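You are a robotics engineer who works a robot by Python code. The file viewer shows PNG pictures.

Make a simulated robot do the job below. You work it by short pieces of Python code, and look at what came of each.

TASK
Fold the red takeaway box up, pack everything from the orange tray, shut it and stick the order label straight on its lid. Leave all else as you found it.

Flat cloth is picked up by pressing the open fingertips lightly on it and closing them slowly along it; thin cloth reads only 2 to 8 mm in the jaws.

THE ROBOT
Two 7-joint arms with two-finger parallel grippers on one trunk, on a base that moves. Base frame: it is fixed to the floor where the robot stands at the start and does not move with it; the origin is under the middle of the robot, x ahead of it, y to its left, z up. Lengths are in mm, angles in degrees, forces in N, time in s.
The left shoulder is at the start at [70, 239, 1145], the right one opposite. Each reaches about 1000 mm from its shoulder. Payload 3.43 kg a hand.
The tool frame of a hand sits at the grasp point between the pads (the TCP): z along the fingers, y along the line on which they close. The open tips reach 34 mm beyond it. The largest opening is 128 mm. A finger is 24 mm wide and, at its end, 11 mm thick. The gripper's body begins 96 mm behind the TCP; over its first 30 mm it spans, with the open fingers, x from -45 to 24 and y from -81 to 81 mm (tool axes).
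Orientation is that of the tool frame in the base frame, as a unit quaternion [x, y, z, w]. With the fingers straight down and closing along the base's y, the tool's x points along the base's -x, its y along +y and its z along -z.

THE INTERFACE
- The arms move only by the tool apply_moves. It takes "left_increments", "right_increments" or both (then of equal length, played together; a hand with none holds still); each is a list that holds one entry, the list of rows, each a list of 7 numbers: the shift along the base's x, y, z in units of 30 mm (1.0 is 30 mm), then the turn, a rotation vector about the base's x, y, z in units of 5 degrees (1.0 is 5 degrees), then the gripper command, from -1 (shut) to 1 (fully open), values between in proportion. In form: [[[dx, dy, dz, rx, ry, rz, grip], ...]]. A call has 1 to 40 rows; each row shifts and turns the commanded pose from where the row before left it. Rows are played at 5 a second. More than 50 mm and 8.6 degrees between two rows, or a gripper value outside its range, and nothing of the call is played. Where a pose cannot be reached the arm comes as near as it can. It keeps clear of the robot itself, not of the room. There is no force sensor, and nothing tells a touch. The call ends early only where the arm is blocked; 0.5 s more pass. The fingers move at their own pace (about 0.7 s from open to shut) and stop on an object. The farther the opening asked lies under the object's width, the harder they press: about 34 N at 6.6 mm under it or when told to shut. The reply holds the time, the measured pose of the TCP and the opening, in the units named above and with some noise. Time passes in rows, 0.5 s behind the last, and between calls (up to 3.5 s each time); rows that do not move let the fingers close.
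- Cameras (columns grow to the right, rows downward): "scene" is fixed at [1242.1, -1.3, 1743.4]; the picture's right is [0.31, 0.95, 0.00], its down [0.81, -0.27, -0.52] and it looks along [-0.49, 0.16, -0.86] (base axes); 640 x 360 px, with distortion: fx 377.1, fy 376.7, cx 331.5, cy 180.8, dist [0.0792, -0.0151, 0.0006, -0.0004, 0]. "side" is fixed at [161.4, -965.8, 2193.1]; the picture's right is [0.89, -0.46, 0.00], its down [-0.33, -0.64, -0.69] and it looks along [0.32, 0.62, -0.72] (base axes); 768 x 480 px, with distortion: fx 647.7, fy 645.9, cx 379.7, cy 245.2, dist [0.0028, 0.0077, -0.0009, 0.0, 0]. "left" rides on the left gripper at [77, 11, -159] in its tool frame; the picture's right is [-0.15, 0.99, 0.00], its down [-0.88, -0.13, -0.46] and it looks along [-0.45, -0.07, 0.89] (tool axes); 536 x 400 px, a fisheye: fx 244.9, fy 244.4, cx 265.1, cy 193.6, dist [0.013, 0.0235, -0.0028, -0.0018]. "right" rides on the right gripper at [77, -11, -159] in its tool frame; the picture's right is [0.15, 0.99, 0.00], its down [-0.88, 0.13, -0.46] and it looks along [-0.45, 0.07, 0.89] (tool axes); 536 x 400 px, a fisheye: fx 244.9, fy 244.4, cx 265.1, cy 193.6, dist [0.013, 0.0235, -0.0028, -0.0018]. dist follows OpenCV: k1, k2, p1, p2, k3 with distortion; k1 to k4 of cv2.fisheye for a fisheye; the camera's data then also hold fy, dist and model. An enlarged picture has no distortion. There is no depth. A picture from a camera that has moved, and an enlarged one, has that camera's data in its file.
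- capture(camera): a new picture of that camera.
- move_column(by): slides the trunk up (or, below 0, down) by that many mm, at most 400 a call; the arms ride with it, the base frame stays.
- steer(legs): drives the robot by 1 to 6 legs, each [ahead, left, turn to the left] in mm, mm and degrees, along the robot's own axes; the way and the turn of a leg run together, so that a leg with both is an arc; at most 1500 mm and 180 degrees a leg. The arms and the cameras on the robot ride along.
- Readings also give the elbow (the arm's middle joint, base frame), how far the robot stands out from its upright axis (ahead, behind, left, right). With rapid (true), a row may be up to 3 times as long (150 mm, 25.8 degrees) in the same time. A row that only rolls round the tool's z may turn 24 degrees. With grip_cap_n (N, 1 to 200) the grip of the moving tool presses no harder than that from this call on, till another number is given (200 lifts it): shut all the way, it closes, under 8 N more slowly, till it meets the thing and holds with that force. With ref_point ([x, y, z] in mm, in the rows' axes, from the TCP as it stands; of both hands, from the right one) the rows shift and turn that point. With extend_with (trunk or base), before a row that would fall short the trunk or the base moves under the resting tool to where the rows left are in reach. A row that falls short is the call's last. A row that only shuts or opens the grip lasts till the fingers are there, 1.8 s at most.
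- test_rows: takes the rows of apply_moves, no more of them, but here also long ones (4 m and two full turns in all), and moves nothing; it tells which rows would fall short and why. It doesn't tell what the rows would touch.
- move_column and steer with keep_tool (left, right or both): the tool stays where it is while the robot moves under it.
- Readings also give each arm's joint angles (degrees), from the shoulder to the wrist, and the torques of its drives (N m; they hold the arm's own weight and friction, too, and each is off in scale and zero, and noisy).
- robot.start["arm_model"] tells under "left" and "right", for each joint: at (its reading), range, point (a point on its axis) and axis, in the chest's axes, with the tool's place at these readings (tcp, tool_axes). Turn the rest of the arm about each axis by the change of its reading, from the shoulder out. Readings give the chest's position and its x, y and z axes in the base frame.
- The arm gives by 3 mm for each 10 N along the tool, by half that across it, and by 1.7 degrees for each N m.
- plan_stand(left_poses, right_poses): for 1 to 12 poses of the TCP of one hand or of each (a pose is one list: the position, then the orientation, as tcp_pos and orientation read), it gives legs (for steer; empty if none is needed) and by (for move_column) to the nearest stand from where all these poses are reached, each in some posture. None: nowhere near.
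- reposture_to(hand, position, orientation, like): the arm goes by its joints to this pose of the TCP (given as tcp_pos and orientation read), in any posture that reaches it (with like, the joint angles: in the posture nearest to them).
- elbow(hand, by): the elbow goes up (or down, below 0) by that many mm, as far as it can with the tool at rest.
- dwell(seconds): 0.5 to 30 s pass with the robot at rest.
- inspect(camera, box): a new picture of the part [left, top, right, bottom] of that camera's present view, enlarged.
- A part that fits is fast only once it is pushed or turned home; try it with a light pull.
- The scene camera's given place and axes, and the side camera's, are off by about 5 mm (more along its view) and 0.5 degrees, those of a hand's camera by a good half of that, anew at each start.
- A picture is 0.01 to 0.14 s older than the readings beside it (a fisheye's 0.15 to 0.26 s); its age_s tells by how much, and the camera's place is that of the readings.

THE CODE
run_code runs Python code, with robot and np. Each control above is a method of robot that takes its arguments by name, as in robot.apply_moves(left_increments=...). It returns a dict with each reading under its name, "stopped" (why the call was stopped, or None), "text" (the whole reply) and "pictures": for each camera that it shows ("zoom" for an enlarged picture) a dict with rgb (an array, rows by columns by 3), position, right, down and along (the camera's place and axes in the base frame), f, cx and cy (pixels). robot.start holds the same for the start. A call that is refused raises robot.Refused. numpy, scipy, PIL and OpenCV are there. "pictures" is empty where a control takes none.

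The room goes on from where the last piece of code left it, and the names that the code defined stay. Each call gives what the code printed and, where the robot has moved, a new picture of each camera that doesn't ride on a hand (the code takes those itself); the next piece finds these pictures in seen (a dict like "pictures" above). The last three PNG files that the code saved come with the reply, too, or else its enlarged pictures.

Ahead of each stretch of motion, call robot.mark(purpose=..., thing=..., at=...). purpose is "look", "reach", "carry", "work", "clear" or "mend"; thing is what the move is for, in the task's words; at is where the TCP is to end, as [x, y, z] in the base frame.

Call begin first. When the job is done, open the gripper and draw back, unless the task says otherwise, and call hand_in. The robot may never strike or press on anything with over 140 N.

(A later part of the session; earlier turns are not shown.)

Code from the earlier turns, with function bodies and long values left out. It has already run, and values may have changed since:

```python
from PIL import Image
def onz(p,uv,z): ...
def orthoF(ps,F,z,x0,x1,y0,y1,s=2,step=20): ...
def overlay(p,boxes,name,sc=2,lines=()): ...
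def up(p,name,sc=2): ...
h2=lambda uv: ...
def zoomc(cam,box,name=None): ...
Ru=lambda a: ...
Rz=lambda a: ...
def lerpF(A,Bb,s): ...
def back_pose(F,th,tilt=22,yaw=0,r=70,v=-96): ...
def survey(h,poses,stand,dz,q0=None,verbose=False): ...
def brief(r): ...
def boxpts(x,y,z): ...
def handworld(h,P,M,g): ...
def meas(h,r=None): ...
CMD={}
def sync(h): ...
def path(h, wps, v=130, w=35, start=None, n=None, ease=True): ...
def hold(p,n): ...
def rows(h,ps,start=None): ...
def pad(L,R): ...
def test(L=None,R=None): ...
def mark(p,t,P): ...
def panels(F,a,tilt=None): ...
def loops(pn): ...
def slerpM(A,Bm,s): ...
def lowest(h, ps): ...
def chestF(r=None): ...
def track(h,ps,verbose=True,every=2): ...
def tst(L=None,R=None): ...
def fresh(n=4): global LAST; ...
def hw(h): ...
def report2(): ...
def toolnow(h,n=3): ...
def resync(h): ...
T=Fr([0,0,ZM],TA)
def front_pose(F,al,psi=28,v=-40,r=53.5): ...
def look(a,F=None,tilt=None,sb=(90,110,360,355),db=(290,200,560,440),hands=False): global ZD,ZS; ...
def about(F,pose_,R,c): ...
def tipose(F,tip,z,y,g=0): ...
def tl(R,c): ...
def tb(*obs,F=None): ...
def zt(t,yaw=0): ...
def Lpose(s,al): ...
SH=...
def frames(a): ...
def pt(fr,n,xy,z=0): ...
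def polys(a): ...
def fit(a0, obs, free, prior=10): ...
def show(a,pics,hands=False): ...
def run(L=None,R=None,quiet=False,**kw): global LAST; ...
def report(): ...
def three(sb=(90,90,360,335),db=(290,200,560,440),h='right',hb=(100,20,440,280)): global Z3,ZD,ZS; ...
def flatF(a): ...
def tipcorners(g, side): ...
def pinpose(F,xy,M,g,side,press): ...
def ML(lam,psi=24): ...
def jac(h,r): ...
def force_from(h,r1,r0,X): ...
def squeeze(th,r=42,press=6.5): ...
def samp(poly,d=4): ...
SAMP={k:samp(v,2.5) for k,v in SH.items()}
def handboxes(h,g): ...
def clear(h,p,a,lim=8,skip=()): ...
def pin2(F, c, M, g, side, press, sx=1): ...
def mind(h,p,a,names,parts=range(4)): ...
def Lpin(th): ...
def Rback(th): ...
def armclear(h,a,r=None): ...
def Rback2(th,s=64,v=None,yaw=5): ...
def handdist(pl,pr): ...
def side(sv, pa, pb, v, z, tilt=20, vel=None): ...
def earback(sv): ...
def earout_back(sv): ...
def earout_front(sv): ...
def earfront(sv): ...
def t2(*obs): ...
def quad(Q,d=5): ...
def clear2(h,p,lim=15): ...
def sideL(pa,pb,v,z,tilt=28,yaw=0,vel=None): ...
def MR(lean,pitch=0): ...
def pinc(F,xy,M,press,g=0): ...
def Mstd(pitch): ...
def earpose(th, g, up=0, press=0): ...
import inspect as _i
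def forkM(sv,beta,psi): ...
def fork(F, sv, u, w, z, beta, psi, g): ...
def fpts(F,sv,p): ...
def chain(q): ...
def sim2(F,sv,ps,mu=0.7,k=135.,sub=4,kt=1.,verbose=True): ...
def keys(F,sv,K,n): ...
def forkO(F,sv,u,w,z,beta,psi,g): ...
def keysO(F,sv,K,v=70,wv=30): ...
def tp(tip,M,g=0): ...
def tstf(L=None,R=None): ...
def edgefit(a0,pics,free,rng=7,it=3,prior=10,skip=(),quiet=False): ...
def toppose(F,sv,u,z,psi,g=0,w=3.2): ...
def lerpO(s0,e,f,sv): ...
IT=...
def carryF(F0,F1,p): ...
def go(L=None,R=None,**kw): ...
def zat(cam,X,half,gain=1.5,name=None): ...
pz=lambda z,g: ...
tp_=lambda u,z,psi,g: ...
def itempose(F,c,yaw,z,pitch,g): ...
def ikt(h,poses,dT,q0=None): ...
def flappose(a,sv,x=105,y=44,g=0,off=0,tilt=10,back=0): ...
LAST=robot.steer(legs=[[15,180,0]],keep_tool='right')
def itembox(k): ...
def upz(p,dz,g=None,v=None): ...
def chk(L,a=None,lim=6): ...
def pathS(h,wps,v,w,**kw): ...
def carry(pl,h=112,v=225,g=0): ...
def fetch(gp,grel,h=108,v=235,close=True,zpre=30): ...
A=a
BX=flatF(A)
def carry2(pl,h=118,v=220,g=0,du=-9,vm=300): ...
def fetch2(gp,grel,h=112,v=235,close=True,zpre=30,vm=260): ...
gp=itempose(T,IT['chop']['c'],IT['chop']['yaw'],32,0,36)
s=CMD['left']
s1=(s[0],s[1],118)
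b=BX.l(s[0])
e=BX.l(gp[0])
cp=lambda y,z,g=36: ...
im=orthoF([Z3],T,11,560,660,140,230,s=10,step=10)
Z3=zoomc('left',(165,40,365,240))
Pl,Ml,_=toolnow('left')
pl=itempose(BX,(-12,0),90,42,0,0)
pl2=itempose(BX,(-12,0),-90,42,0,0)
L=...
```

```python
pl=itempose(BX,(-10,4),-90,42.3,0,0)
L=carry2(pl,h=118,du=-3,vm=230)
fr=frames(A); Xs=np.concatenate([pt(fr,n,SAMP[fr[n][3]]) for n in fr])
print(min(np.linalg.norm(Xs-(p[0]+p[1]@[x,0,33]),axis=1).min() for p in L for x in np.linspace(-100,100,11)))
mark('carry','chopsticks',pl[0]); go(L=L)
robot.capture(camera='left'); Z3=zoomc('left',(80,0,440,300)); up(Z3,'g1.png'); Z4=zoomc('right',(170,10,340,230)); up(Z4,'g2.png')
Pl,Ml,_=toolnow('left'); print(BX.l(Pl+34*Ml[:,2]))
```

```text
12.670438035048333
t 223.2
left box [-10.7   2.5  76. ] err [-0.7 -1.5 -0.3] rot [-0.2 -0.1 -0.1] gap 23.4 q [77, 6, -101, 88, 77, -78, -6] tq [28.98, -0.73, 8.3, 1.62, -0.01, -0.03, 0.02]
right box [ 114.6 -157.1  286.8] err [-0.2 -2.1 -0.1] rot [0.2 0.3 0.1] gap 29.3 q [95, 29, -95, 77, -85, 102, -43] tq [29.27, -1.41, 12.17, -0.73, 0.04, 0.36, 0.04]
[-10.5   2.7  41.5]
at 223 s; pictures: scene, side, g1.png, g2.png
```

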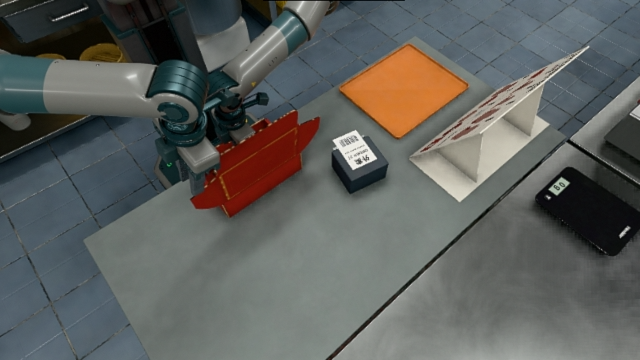

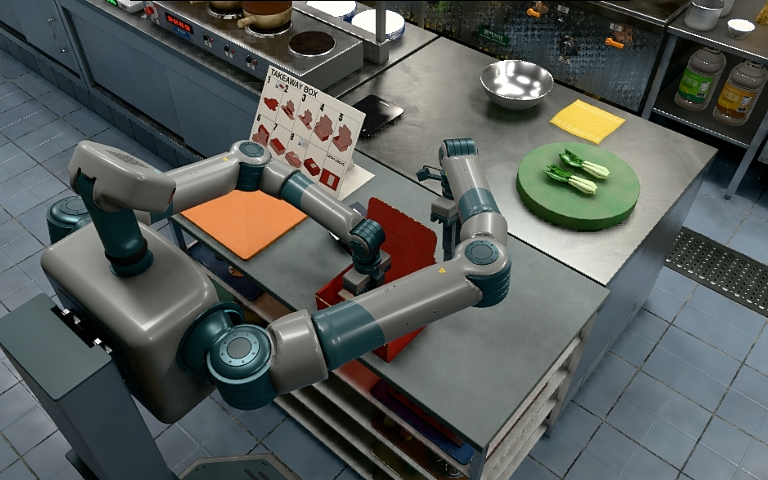

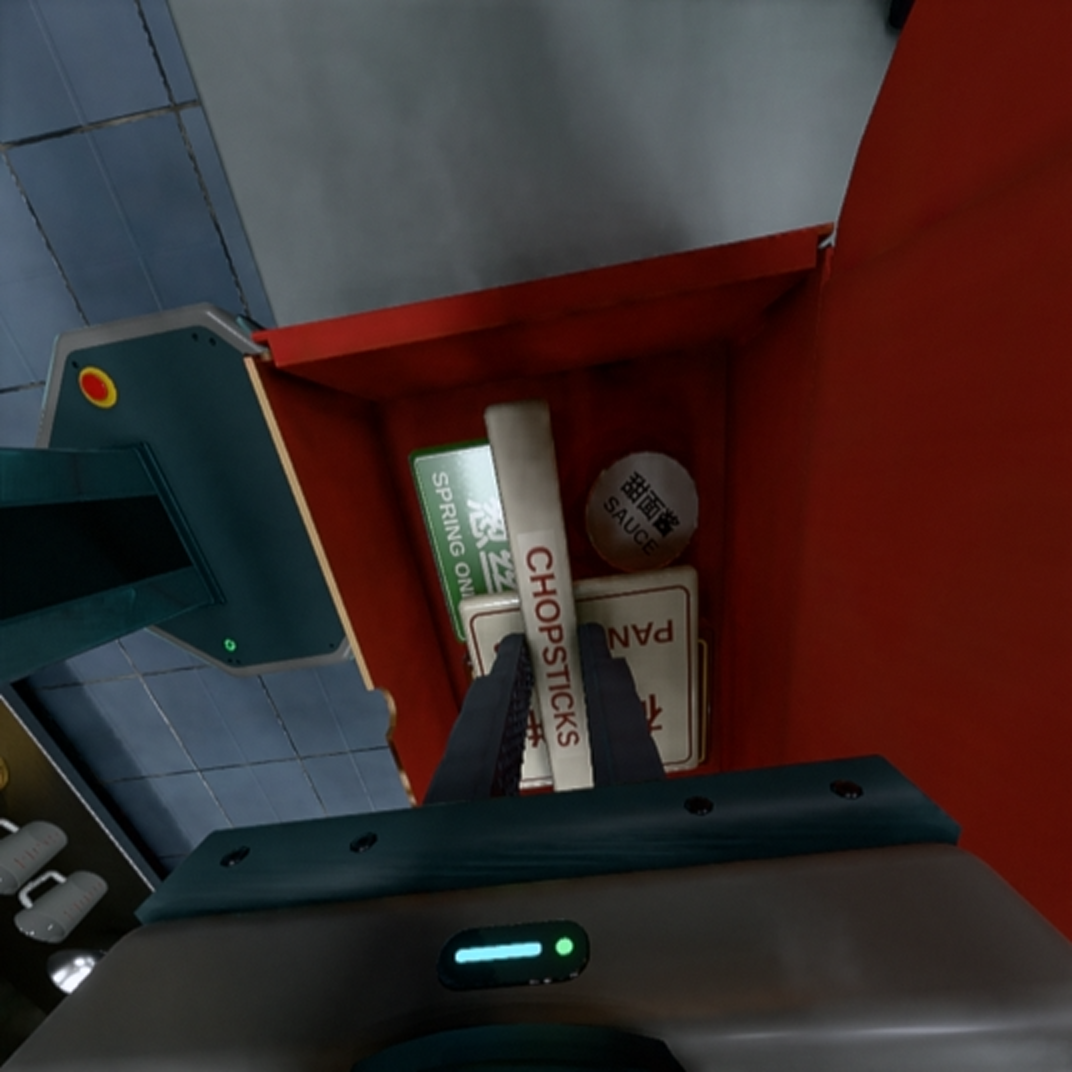

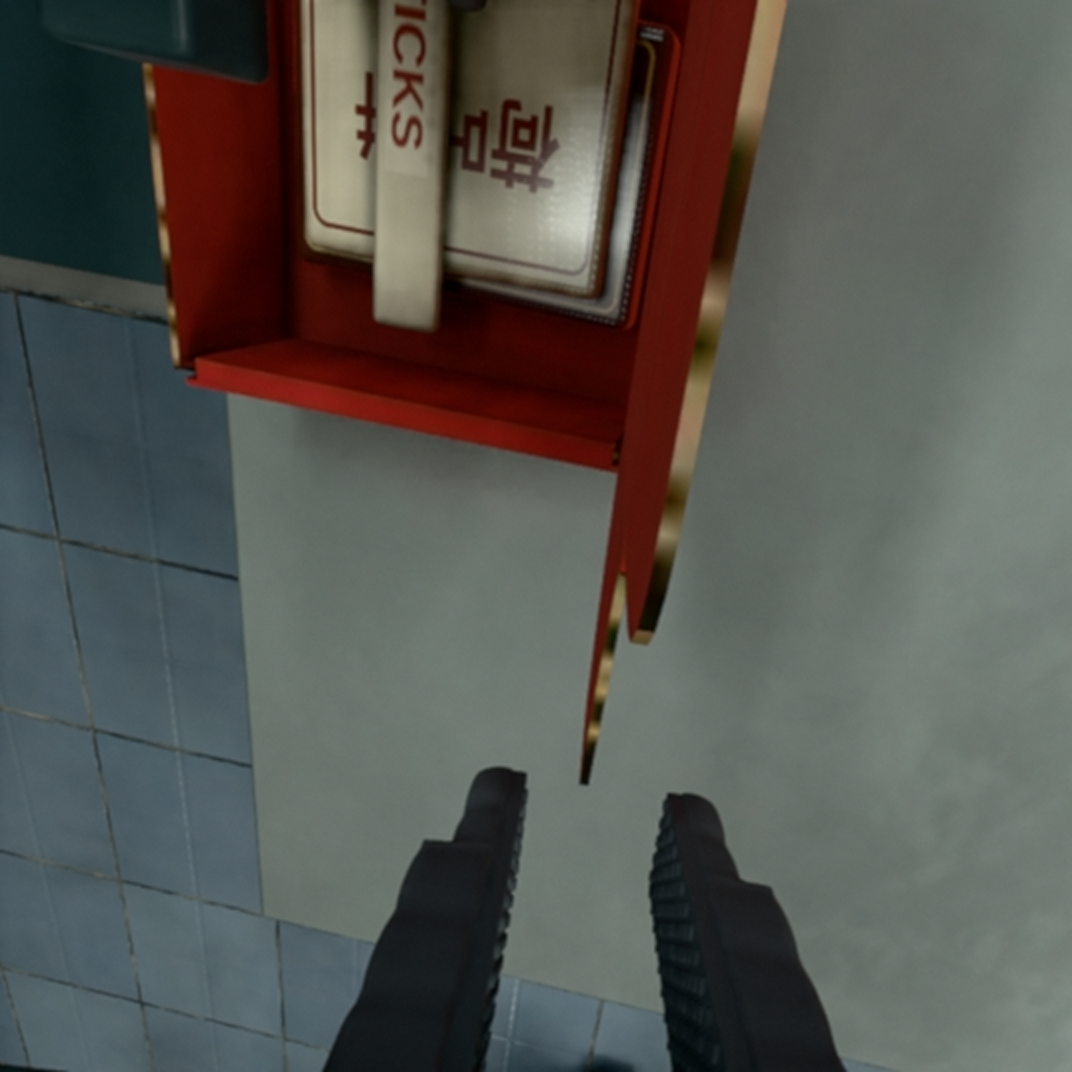

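```python
zz=BX.w([0,0,45.5])[2]
print(BX.l(onz(Z3,h2([(488,408),(548,402)]),zz)),BX.l(onz(Z4,h2([(376,322),(438,331)]),zz)))
ZS=zoomc('scene',(150,80,330,260)); ZD=zoomc('side',(290,190,470,380))
a=edgefit(A,[ZS,ZD],['x','y','yaw','B','lid','lidL','lidR','tuck'],rng=8,skip=('F','FR','iR','sR','FL','iL')); A=a; BX=flatF(A)
FP=dict(x=108,y=47,tilt=6)
for sv,h in((1,'left'),(-1,'right')):
    print([clear(h,flappose(dict(A,lidL=f,lidR=f,lid=l),sv,g=2.8,**FP),dict(A,lidL=f,lidR=f,lid=l),12,skip=('lidL','lidR')) for f,l in((0,-8.4),(45,-8.4),(94,-8.4),(94,44))])
s=CMD['left']; s1=(s[0],s[1],36); b=BX.l(s[0]); preL=flappose(A,1,g=30,back=45,**FP); preR=flappose(A,-1,g=30,back=45,**FP)
L=[s1,upz(s1,2)]; L+=pathS('left',[(BX.w([b[0],b[1],135]),s[1],36,170),(BX.w([0,70,215]),slerpM(s[1],preL[1],.3),34),(BX.w([50,160,295]),slerpM(s[1],preL[1],.8),30),flappose(A,1,g=30,back=72,**FP),preL+(90,)],210,40,start=L[-1])
resync('right'); CMD['right']=CMD['right'][:2]+(30,)
Rr=path('right',[preR],v=60); R=hold(CMD['right'],len(L)-len(Rr))+Rr
print(len(L),tstf(L,R)); chk(L,lim=14)
FL_=lambda f,l,g=0:(flappose(dict(A,lidL=f,lidR=f,lid=l),1,g=g,**FP),flappose(dict(A,lidL=f,lidR=f,lid=l),-1,g=g,**FP))
seq=[FL_(f,-8.4) for f in np.linspace(0,94,6)]+[FL_(94,l) for l in np.linspace(0,44,5)]
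print(tstf(L[::2]+[p[0] for p in seq],R[::2]+[p[1] for p in seq]), handdist(*seq[-1]),handdist(*seq[5]))
```

```text
[[-19.6 100.6  45.5]
 [  2.2  99.2  45.5]] [[-20.2 -97.1  45.5]
 [  3.2 -96.   45.5]]
{'x': 568.8, 'y': -254.5, 'yaw': -0.5, 'B': 88.4, 'lid': -7.3, 'lidL': 1.1, 'lidR': -0.4, 'tuck': -0.5} n 368 median miss 0.72
['knob/tuck 10', 'knob/tuck 7', 'house/tuck 9, knob/tuck 9', 'house/tuck 9, knob/tuck 9']
['', '', 'house/tuck 9', 'house/tuck 9']
14 every row is in reach
[] hands 78
every row is in reach (83, 'house', 'house') (83, 'house', 'house')
at 223 s; pictures: scene, side, 728_zoom.png, 729_zoom.png
```

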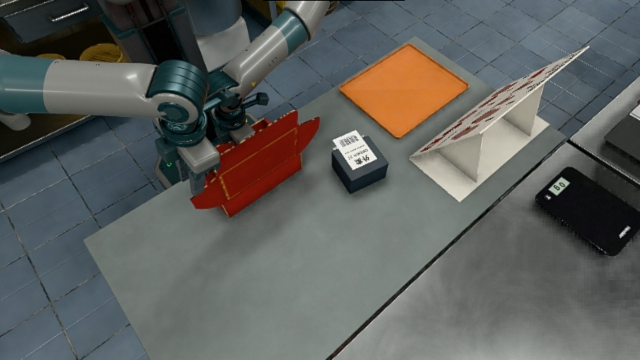

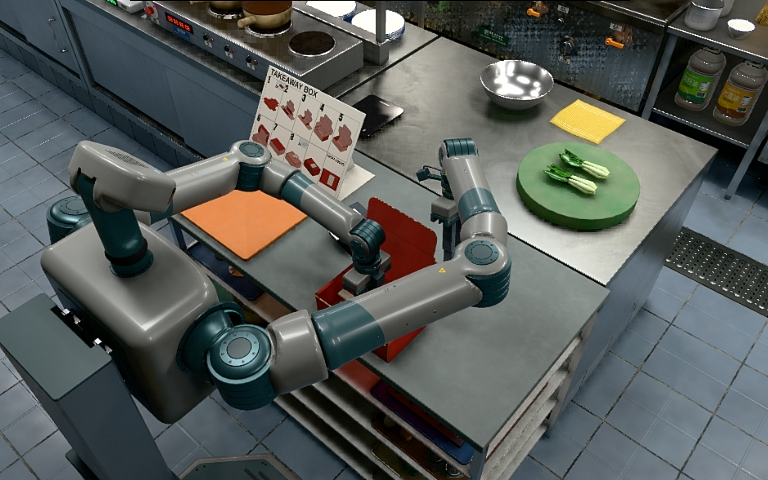

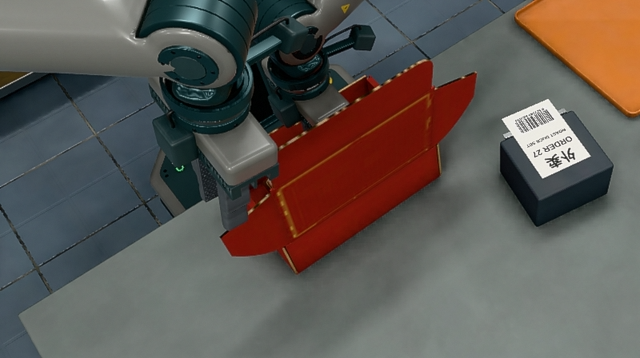

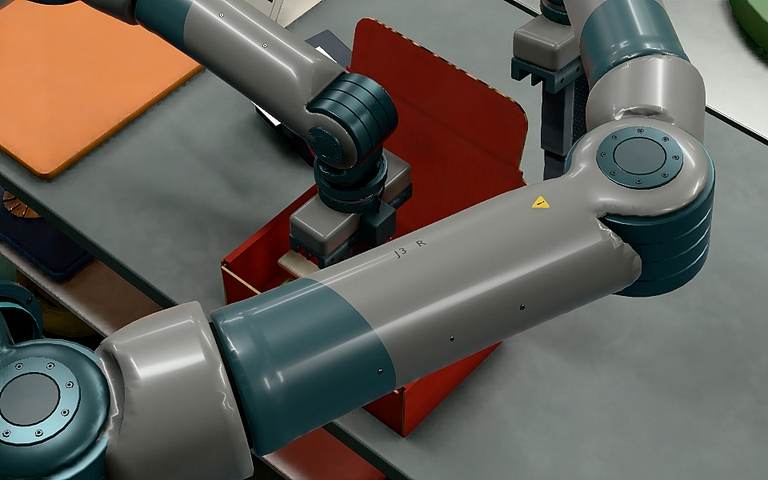

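```python
A=dict(A,B=89.1,lid=-8.1)
mark('reach','side flaps of the lid',preL[0]); go(L,R,grip_cap_n=200)
robot.capture(camera='left'); robot.capture(camera='right')
ZL=zoomc('left',(130,20,400,280)); ZR=zoomc('right',(130,20,400,280)); ZS=zoomc('scene',(150,80,330,260))
show(A,[ZL,ZR,ZS]); report2()
```

```text
t 227.3
left box [109.3 147.9 260.5] err [ 0.5 -2.1 -2.1] rot [-0.1  0.   0. ] gap 30.2 q [92, 14, -93, 71, 96, -98, -33] tq [33.51, -0.2, 8.45, -0.63, 0.11, -0.23, 0.11]
right box [ 108.  -151.4  263.9] err [-1.8 -1.5  1.4] rot [-0.2  0.3 -0.1] gap 29.3 q [92, 31, -94, 80, -85, 98, -41] tq [29.84, -1.57, 13.05, 0.26, 0.12, 0.4, 0.05]
left settled [107.7 147.  260.3] err [-1.1 -2.9 -2.4] rot [-0.1  0.1 -0.1]
right settled [ 109.3 -150.2  264.7] err [-0.5 -0.2  2.3] rot [-0.3  0.  -0. ]
at 227 s; pictures: scene, side, g1.png, g2.png, g3.png
```

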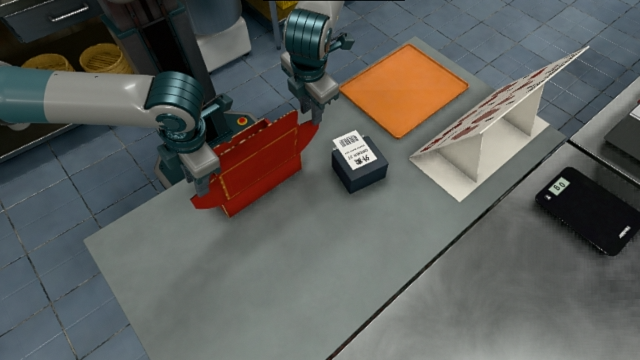

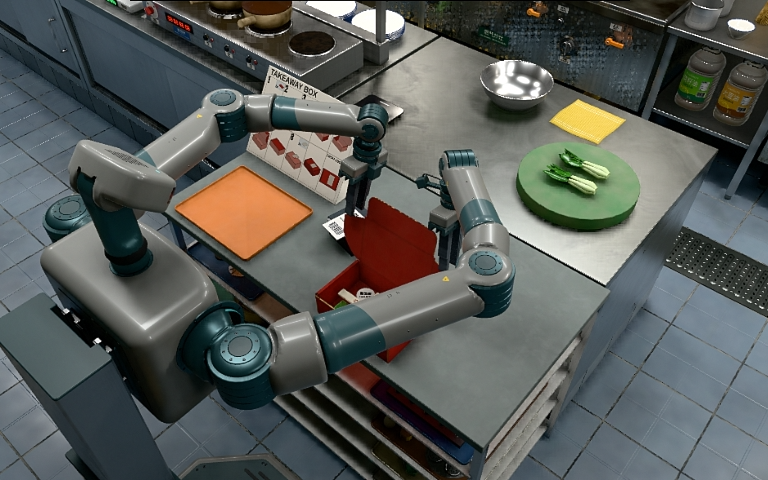

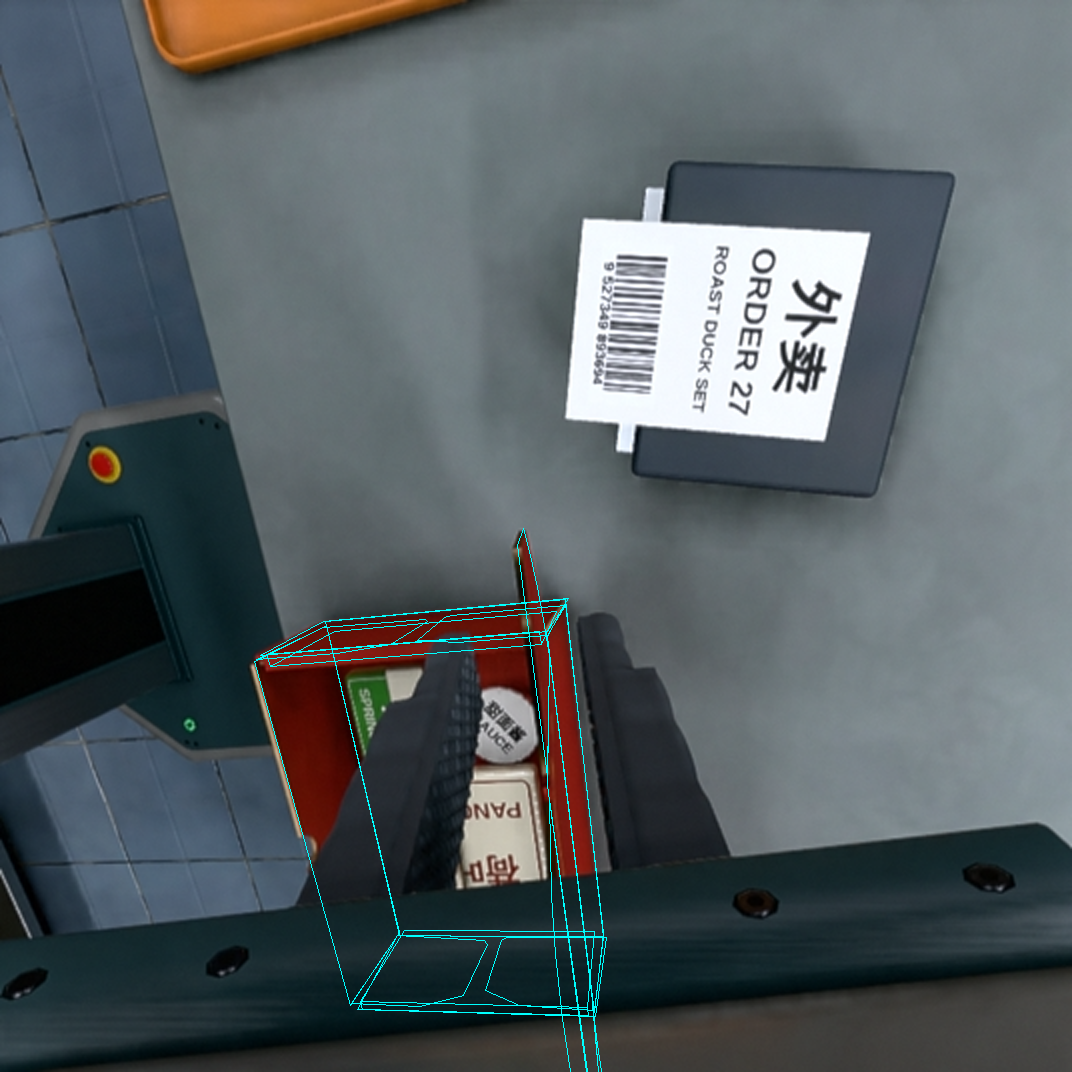

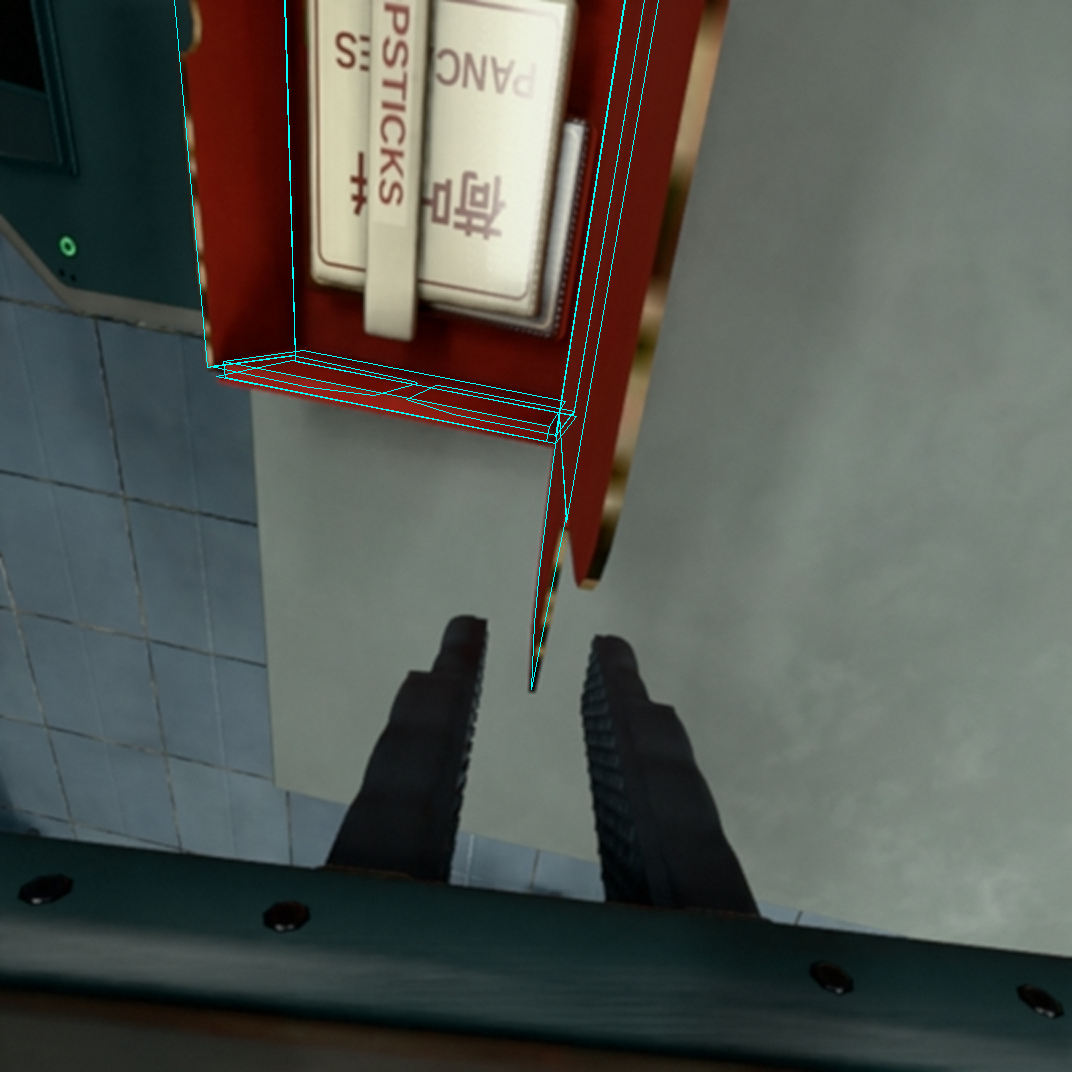

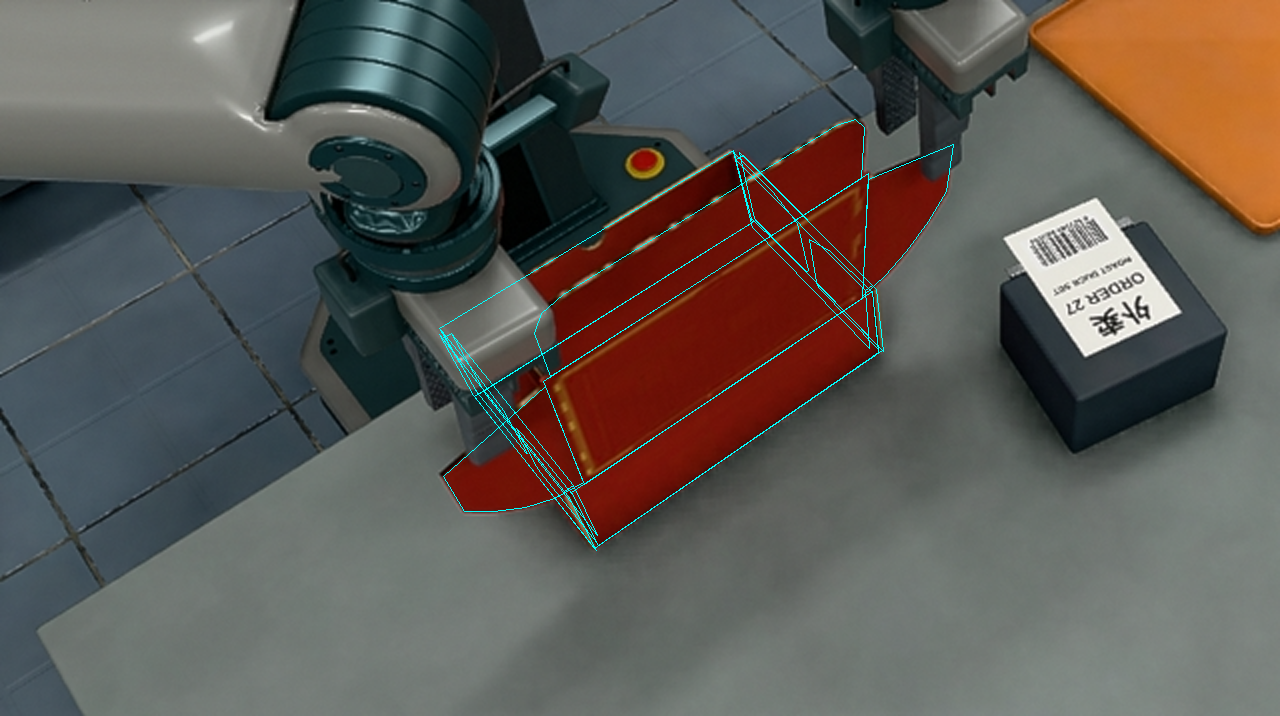

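```python
ZLAB=zoomc('left',(255,50,385,160))
resync('left'); resync('right'); CMD['left']=CMD['left'][:2]+(30,); CMD['right']=CMD['right'][:2]+(30,)
gl,gr=FL_(0.5,-8.1,g=20)
L=path('left',[gl],v=90,n=4); R=path('right',[gr],v=90,n=4)
L+=[gl[:2]+(0,)]; R+=[gr[:2]+(0,)]
mark('reach','side flaps of the lid',gl[0]); go(L,R,grip_cap_n=28)
assert 1<LAST['left_finger_gap']<4.5 and 1<LAST['right_finger_gap']<4.5
n=15; wt=np.ones(n); wt[0]=wt[-1]=.5; s=np.cumsum(wt)/wt.sum()
seq=[FL_(0.5+93.5*t,-8.1+18*max(0,(t-.4)/.6)**2) for t in s]
mark('work','side flaps of the lid',seq[-1][0][0]); go([p[0] for p in seq],[p[1] for p in seq])
A=dict(A,lidL=94,lidR=94,lid=9.9)
robot.capture(camera='left'); robot.capture(camera='right')
ZL=zoomc('left',(100,20,400,280)); ZR=zoomc('right',(130,20,400,280)); ZD=zoomc('side',(290,190,470,380))
show(A,[ZL,ZR,ZD]); report2()
```

```text
t 229.4
left box [101.7 155.4 218.3] err [ 0.   0.7 -0. ] rot [ 0.1 -0.1  0.2] gap 2.0 q [88, 15, -94, 73, 94, -94, -32] tq [32.09, -0.54, 8.68, 0.87, 0.17, 0.42, 0.1]
right box [ 102.6 -154.4  217.5] err [ 0.9  0.2 -0.8] rot [ 0.2  0.2 -0.1] gap 1.7 q [88, 32, -95, 81, -88, 94, -40] tq [29.55, -1.2, 13.61, 0.96, 0.28, 0.31, -0.07]
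t 232.9
left box [ 16.  108.8 212.5] err [1.  0.6 1. ] rot [-0.1 -0.   0.7] gap 1.9 q [89, 21, -97, 102, 84, -82, 86] tq [29.09, -1.06, 9.27, 0.54, -0.1, 0.74, 0.11]
right box [  14.6 -108.   211.4] err [-0.3  0.1 -0.1] rot [-0.1 -0.1 -0. ] gap 1.6 q [88, 40, -95, 111, -97, 83, 76] tq [24.49, -1.55, 14.46, 1.75, 0.26, -0.38, -0.03]
left settled [ 15.5 110.2 212.1] err [0.5 2.  0.6] rot [-0.2  0.   0.6]
right settled [  13.8 -108.3  211.5] err [-1.2 -0.2  0. ] rot [-0.2 -0.2  0. ]
at 233 s; pictures: scene, side, g1.png, g2.png, g3.png
```

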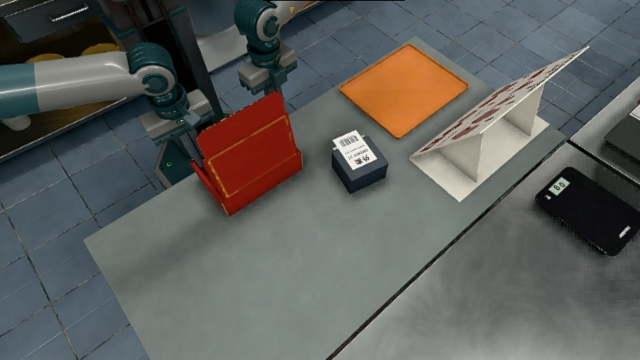

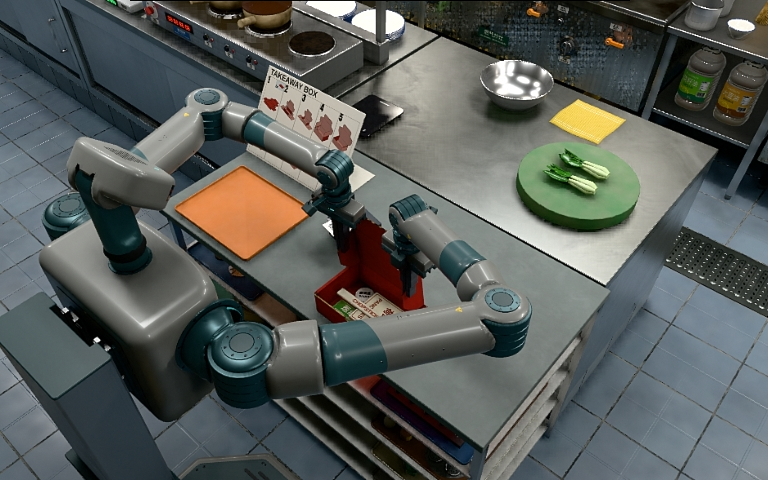

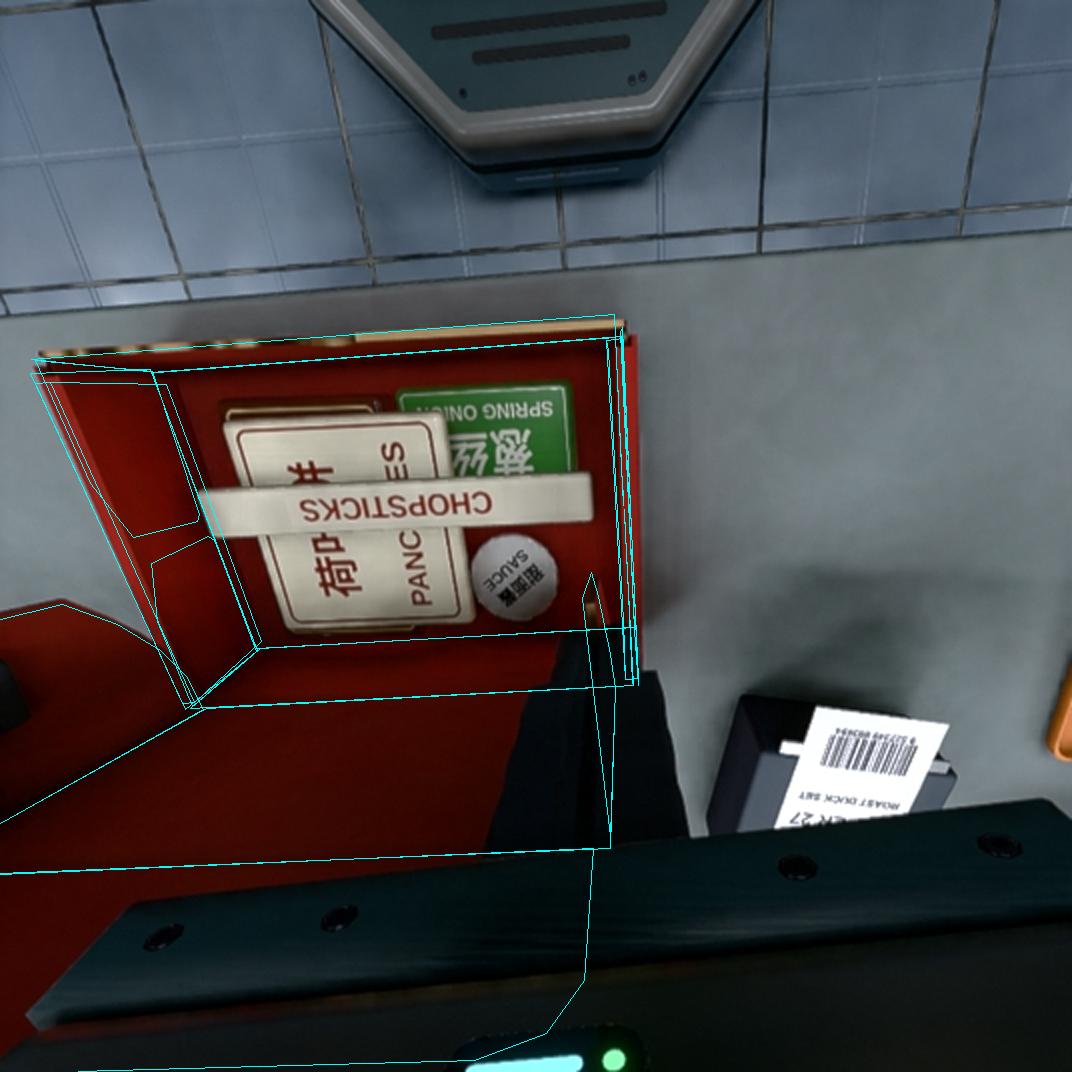

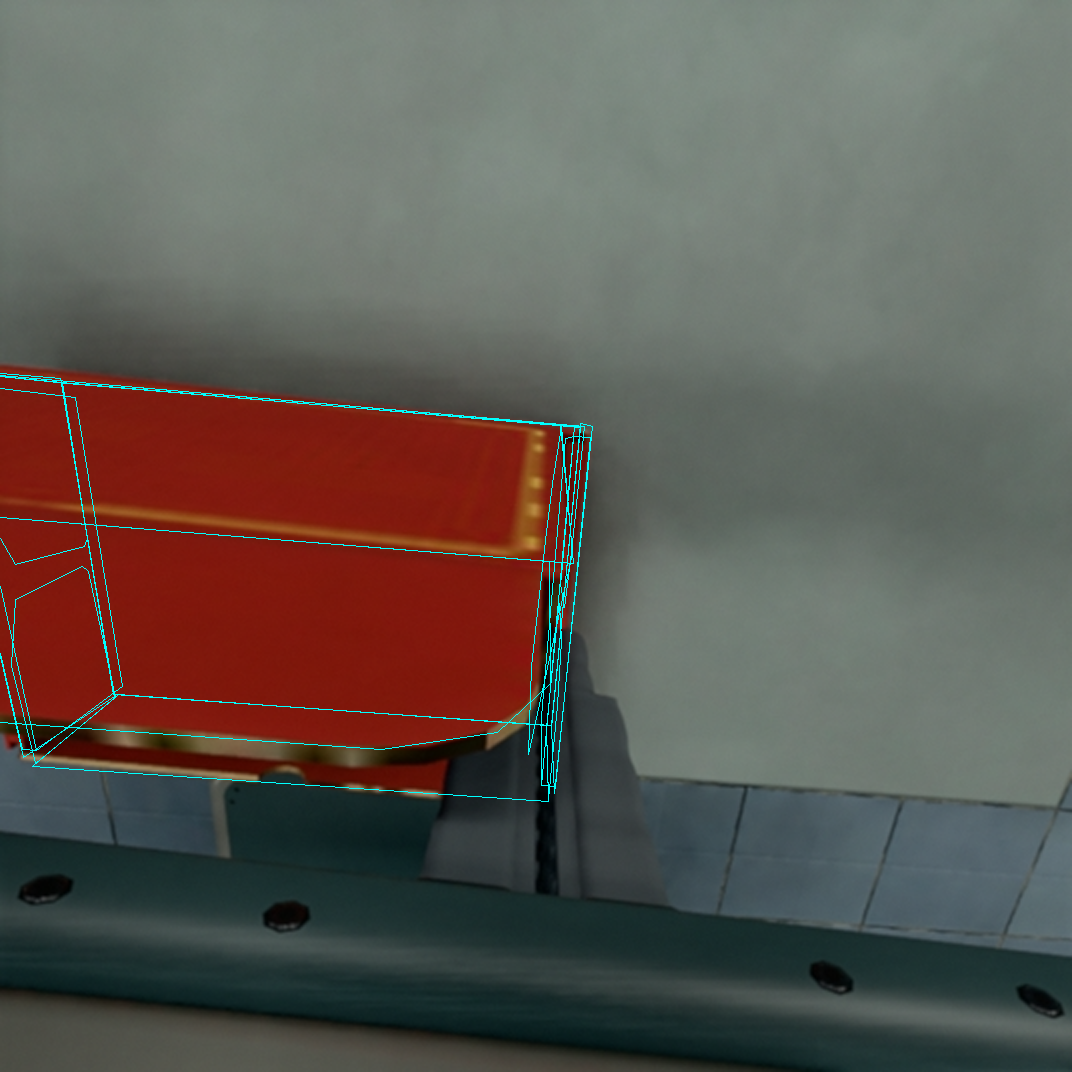

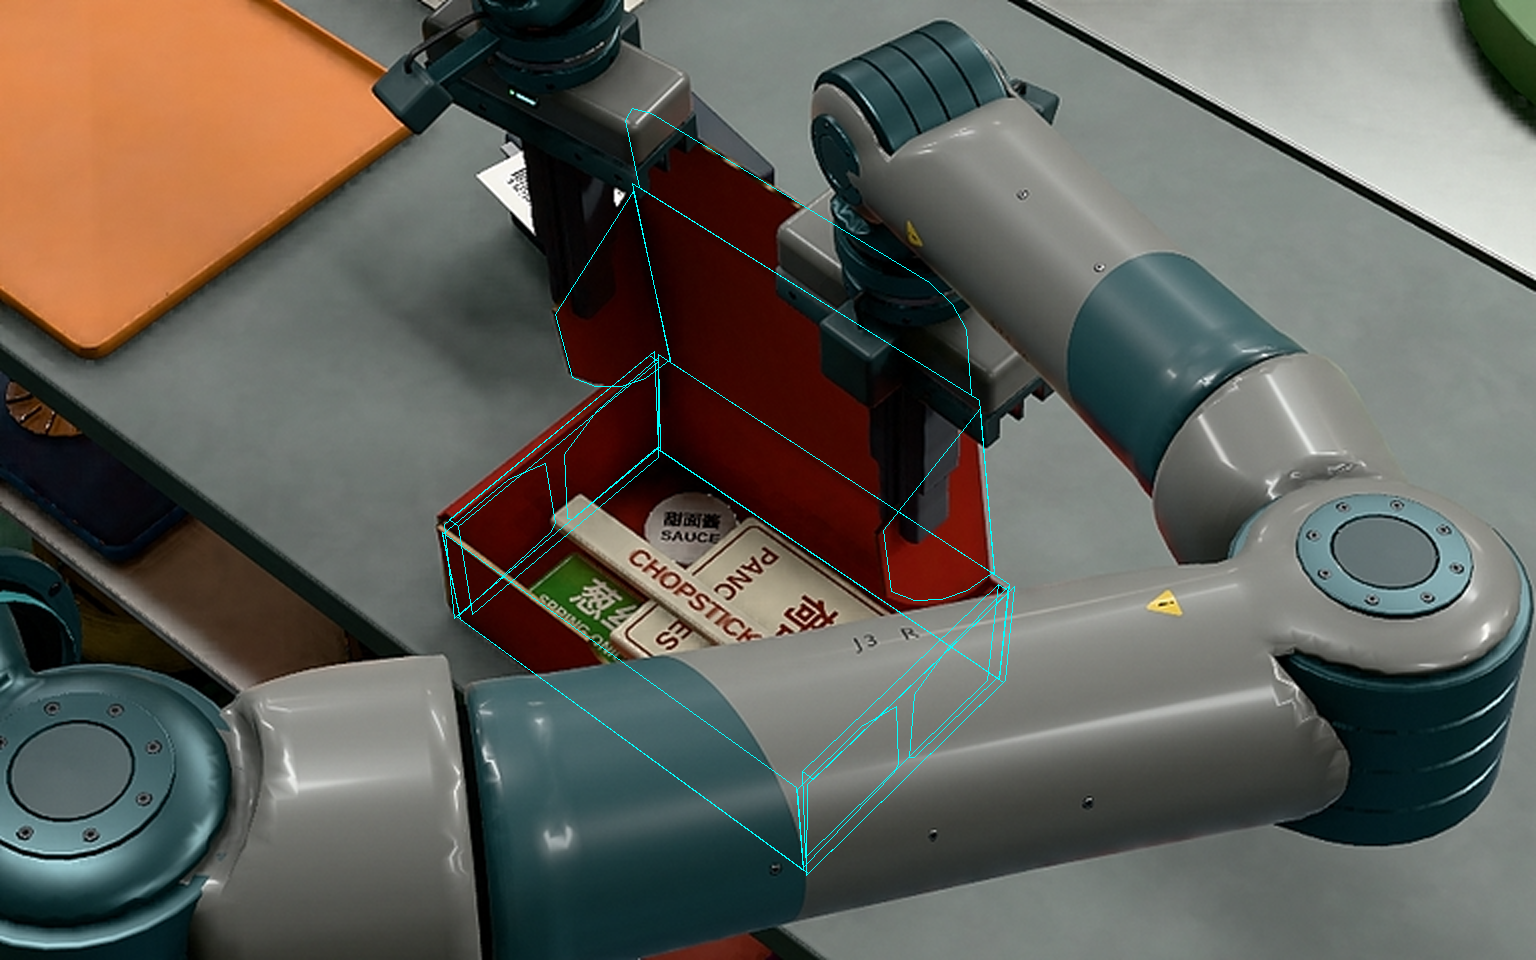

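```python
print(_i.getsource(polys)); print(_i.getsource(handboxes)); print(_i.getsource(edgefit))
for k in [k for k in globals() if k.isupper() and isinstance(globals()[k],dict) and 'flap' in globals()[k]]: print(k, np.round(np.array(globals()[k]['flap']),1).tolist() if len(globals()[k]['flap'])<30 else 'many', np.round(np.array(globals()[k]['tuck']),1).tolist() if len(globals()[k]['tuck'])<30 else 'many')
for l in (9.9,20,30,36,40,44,48):
    a=dict(A,lid=l); pl,pr=FL_(94,l)
    print(l,'L',BX.l(pl[0]),clear('left',pl,a,12,skip=('lidL',)),'| R',clear('right',pr,a,12,skip=('lidR',)))
robot.capture(camera='scene'); ZS=zoomc('scene',(150,80,330,260)); ZD=zoomc('side',(290,190,470,380))
show(A,[ZS,ZD])
```

```text
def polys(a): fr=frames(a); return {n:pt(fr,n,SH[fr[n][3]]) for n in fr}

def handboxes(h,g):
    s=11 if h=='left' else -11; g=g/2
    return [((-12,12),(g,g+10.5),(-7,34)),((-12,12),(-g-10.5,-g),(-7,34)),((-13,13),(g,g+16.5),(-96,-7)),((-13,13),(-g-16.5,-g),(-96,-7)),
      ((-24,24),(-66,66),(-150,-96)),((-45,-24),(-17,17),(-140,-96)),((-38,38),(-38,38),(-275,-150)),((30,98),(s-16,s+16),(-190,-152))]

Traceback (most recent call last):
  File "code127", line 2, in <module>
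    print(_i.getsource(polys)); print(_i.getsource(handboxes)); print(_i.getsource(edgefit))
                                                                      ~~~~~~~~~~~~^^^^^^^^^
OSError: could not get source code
at 233 s; pictures: none, as the robot has not moved
```

```python
print({k:np.round(np.array(v),1).tolist() for k,v in SH.items() if k in('flap','tuck','lid','wall','ear')})
for l in (9.9,20,30,36,40,44,48):
    a=dict(A,lid=l); pl,pr=FL_(94,l)
    print(l,'L',BX.l(pl[0]),clear('left',pl,a,12,skip=('lidL',)),'| R',clear('right',pr,a,12,skip=('lidR',)))
    print('   flap',np.round(BX.l(polys(a)['lidL'])).astype(int).tolist())
robot.capture(camera='scene'); ZS=zoomc('scene',(150,80,330,260)); ZD=zoomc('side',(290,190,470,380))
show(A,[ZS,ZD])
```

```text
{'wall': [[0.0, -120.3], [78.2, -120.3], [78.2, 120.3], [0.0, 120.3]], 'ear': [[3.5, 0.0], [76.0, 0.0], [73.0, 48.5], [60.0, 74.6], [7.5, 74.6], [3.5, 71.0]], 'lid': [[0.0, -111.2], [154.8, -111.2], [154.8, 111.2], [0.0, 111.2]], 'flap': [[3.0, 0.0], [148.3, 0.0], [123.5, 69.2], [68.5, 69.2], [44.0, 55.5], [23.0, 38.0], [9.0, 20.0]], 'tuck': [[0.0, -106.3], [52.0, -106.3], [66.0, -99.5], [71.6, -86.0], [71.6, 86.0], [66.0, 99.5], [52.0, 106.3], [0.0, 106.3]]}
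9.9 L [ 14.9 108.2 211.5] house/tuck 9, knob/tuck 9 | R house/tuck 9
   flap [[79, 111, 81], [57, 111, 225], [-8, 106, 189], [1, 106, 135], [18, 107, 113], [39, 109, 95], [59, 110, 84]]
20 L [ -7.4 108.2 198. ] house/tuck 9, knob/tuck 9 | R house/tuck 9
   flap [[79, 111, 81], [31, 111, 218], [-26, 106, 172], [-8, 106, 120], [13, 107, 102], [37, 109, 88], [58, 110, 80]]
30 L [-26.9 108.2 181. ] house/tuck 9, knob/tuck 9 | R house/tuck 9
   flap [[78, 111, 81], [8, 111, 208], [-40, 106, 153], [-14, 106, 104], [10, 107, 90], [36, 109, 80], [58, 110, 76]]
36 L [-37.1 108.2 169.3] house/tuck 9, knob/tuck 9 | R house/tuck 9
   flap [[78, 111, 81], [-5, 111, 200], [-48, 106, 140], [-16, 106, 95], [9, 107, 82], [36, 109, 75], [58, 110, 74]]
40 L [-43.1 108.2 160.9] house/tuck 9, knob/tuck 9 | R house/tuck 9
   flap [[78, 111, 81], [-14, 111, 193], [-52, 106, 130], [-17, 106, 88], [9, 107, 77], [36, 109, 72], [59, 110, 73]]
44 L [-48.6 108.2 152.1] house/tuck 9, knob/tuck 9 | R house/tuck 9
   flap [[78, 111, 80], [-21, 111, 186], [-55, 106, 121], [-17, 106, 81], [9, 107, 72], [37, 109, 69], [59, 110, 71]]
48 L [-53.5 108.2 143. ] house/tuck 9, knob/tuck 9 | R house/tuck 9
   flap [[78, 111, 80], [-29, 111, 179], [-58, 106, 112], [-17, 106, 74], [10, 107, 68], [37, 109, 66], [60, 110, 70]]
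at 233 s; pictures: g1.png, g2.png
```

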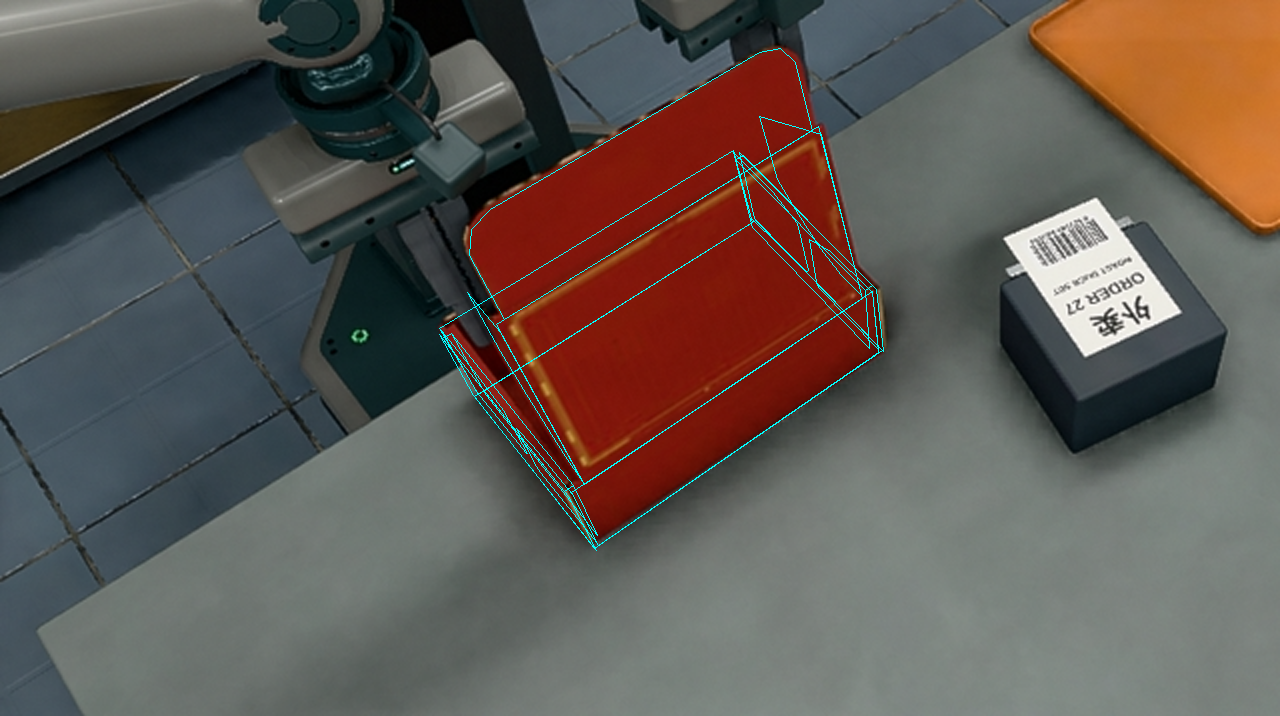

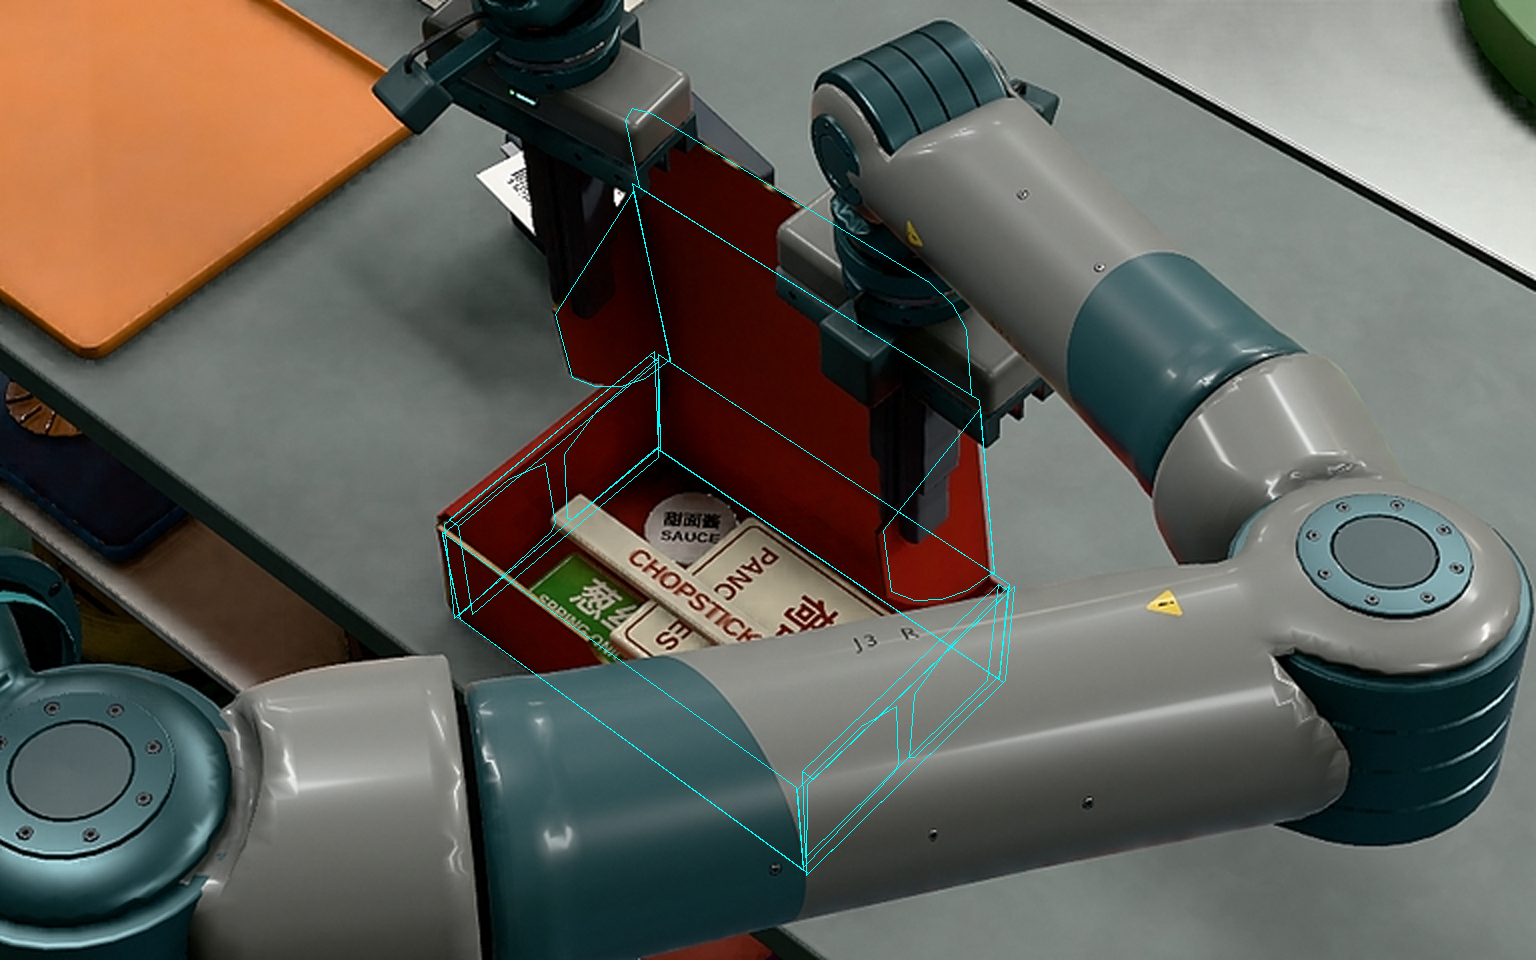

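```python
ls=np.linspace(9.9,45,9)[1:]
Lp=path('left',[FL_(94,l)[0] for l in ls],v=60,w=22); Rp=path('right',[FL_(94,l)[1] for l in ls],v=60,w=22,n=len(Lp))
mark('work',"lid of the box, lowered with its side flaps going inside",Lp[-1][0])
go(Lp,Rp)
A['lid']=45
robot.capture(camera='scene'); ZS=zoomc('scene',(150,80,330,260)); ZD=zoomc('side',(290,190,470,380))
show(A,[ZS,ZD])
```

```text
t 235.3
left box [-49.7 110.6 149.9] err [0.2 2.4 0. ] rot [-0.2 -0.2 -0.1] gap 2.0 q [81, 18, -112, 130, 32, -94, 122] tq [24.95, -0.09, 6.94, 1.25, -0.86, -0.71, 0.2]
right box [ -50.7 -106.7  150.6] err [-0.8  1.5  0.7] rot [-0.1 -0.2 -0.4] gap 1.6 q [74, 44, -106, 139, -157, 90, 107] tq [18.76, 1.11, 7.92, 5.1, -0.15, -0.15, 0.07]
at 235 s; pictures: scene, side, g1.png, g2.png
```

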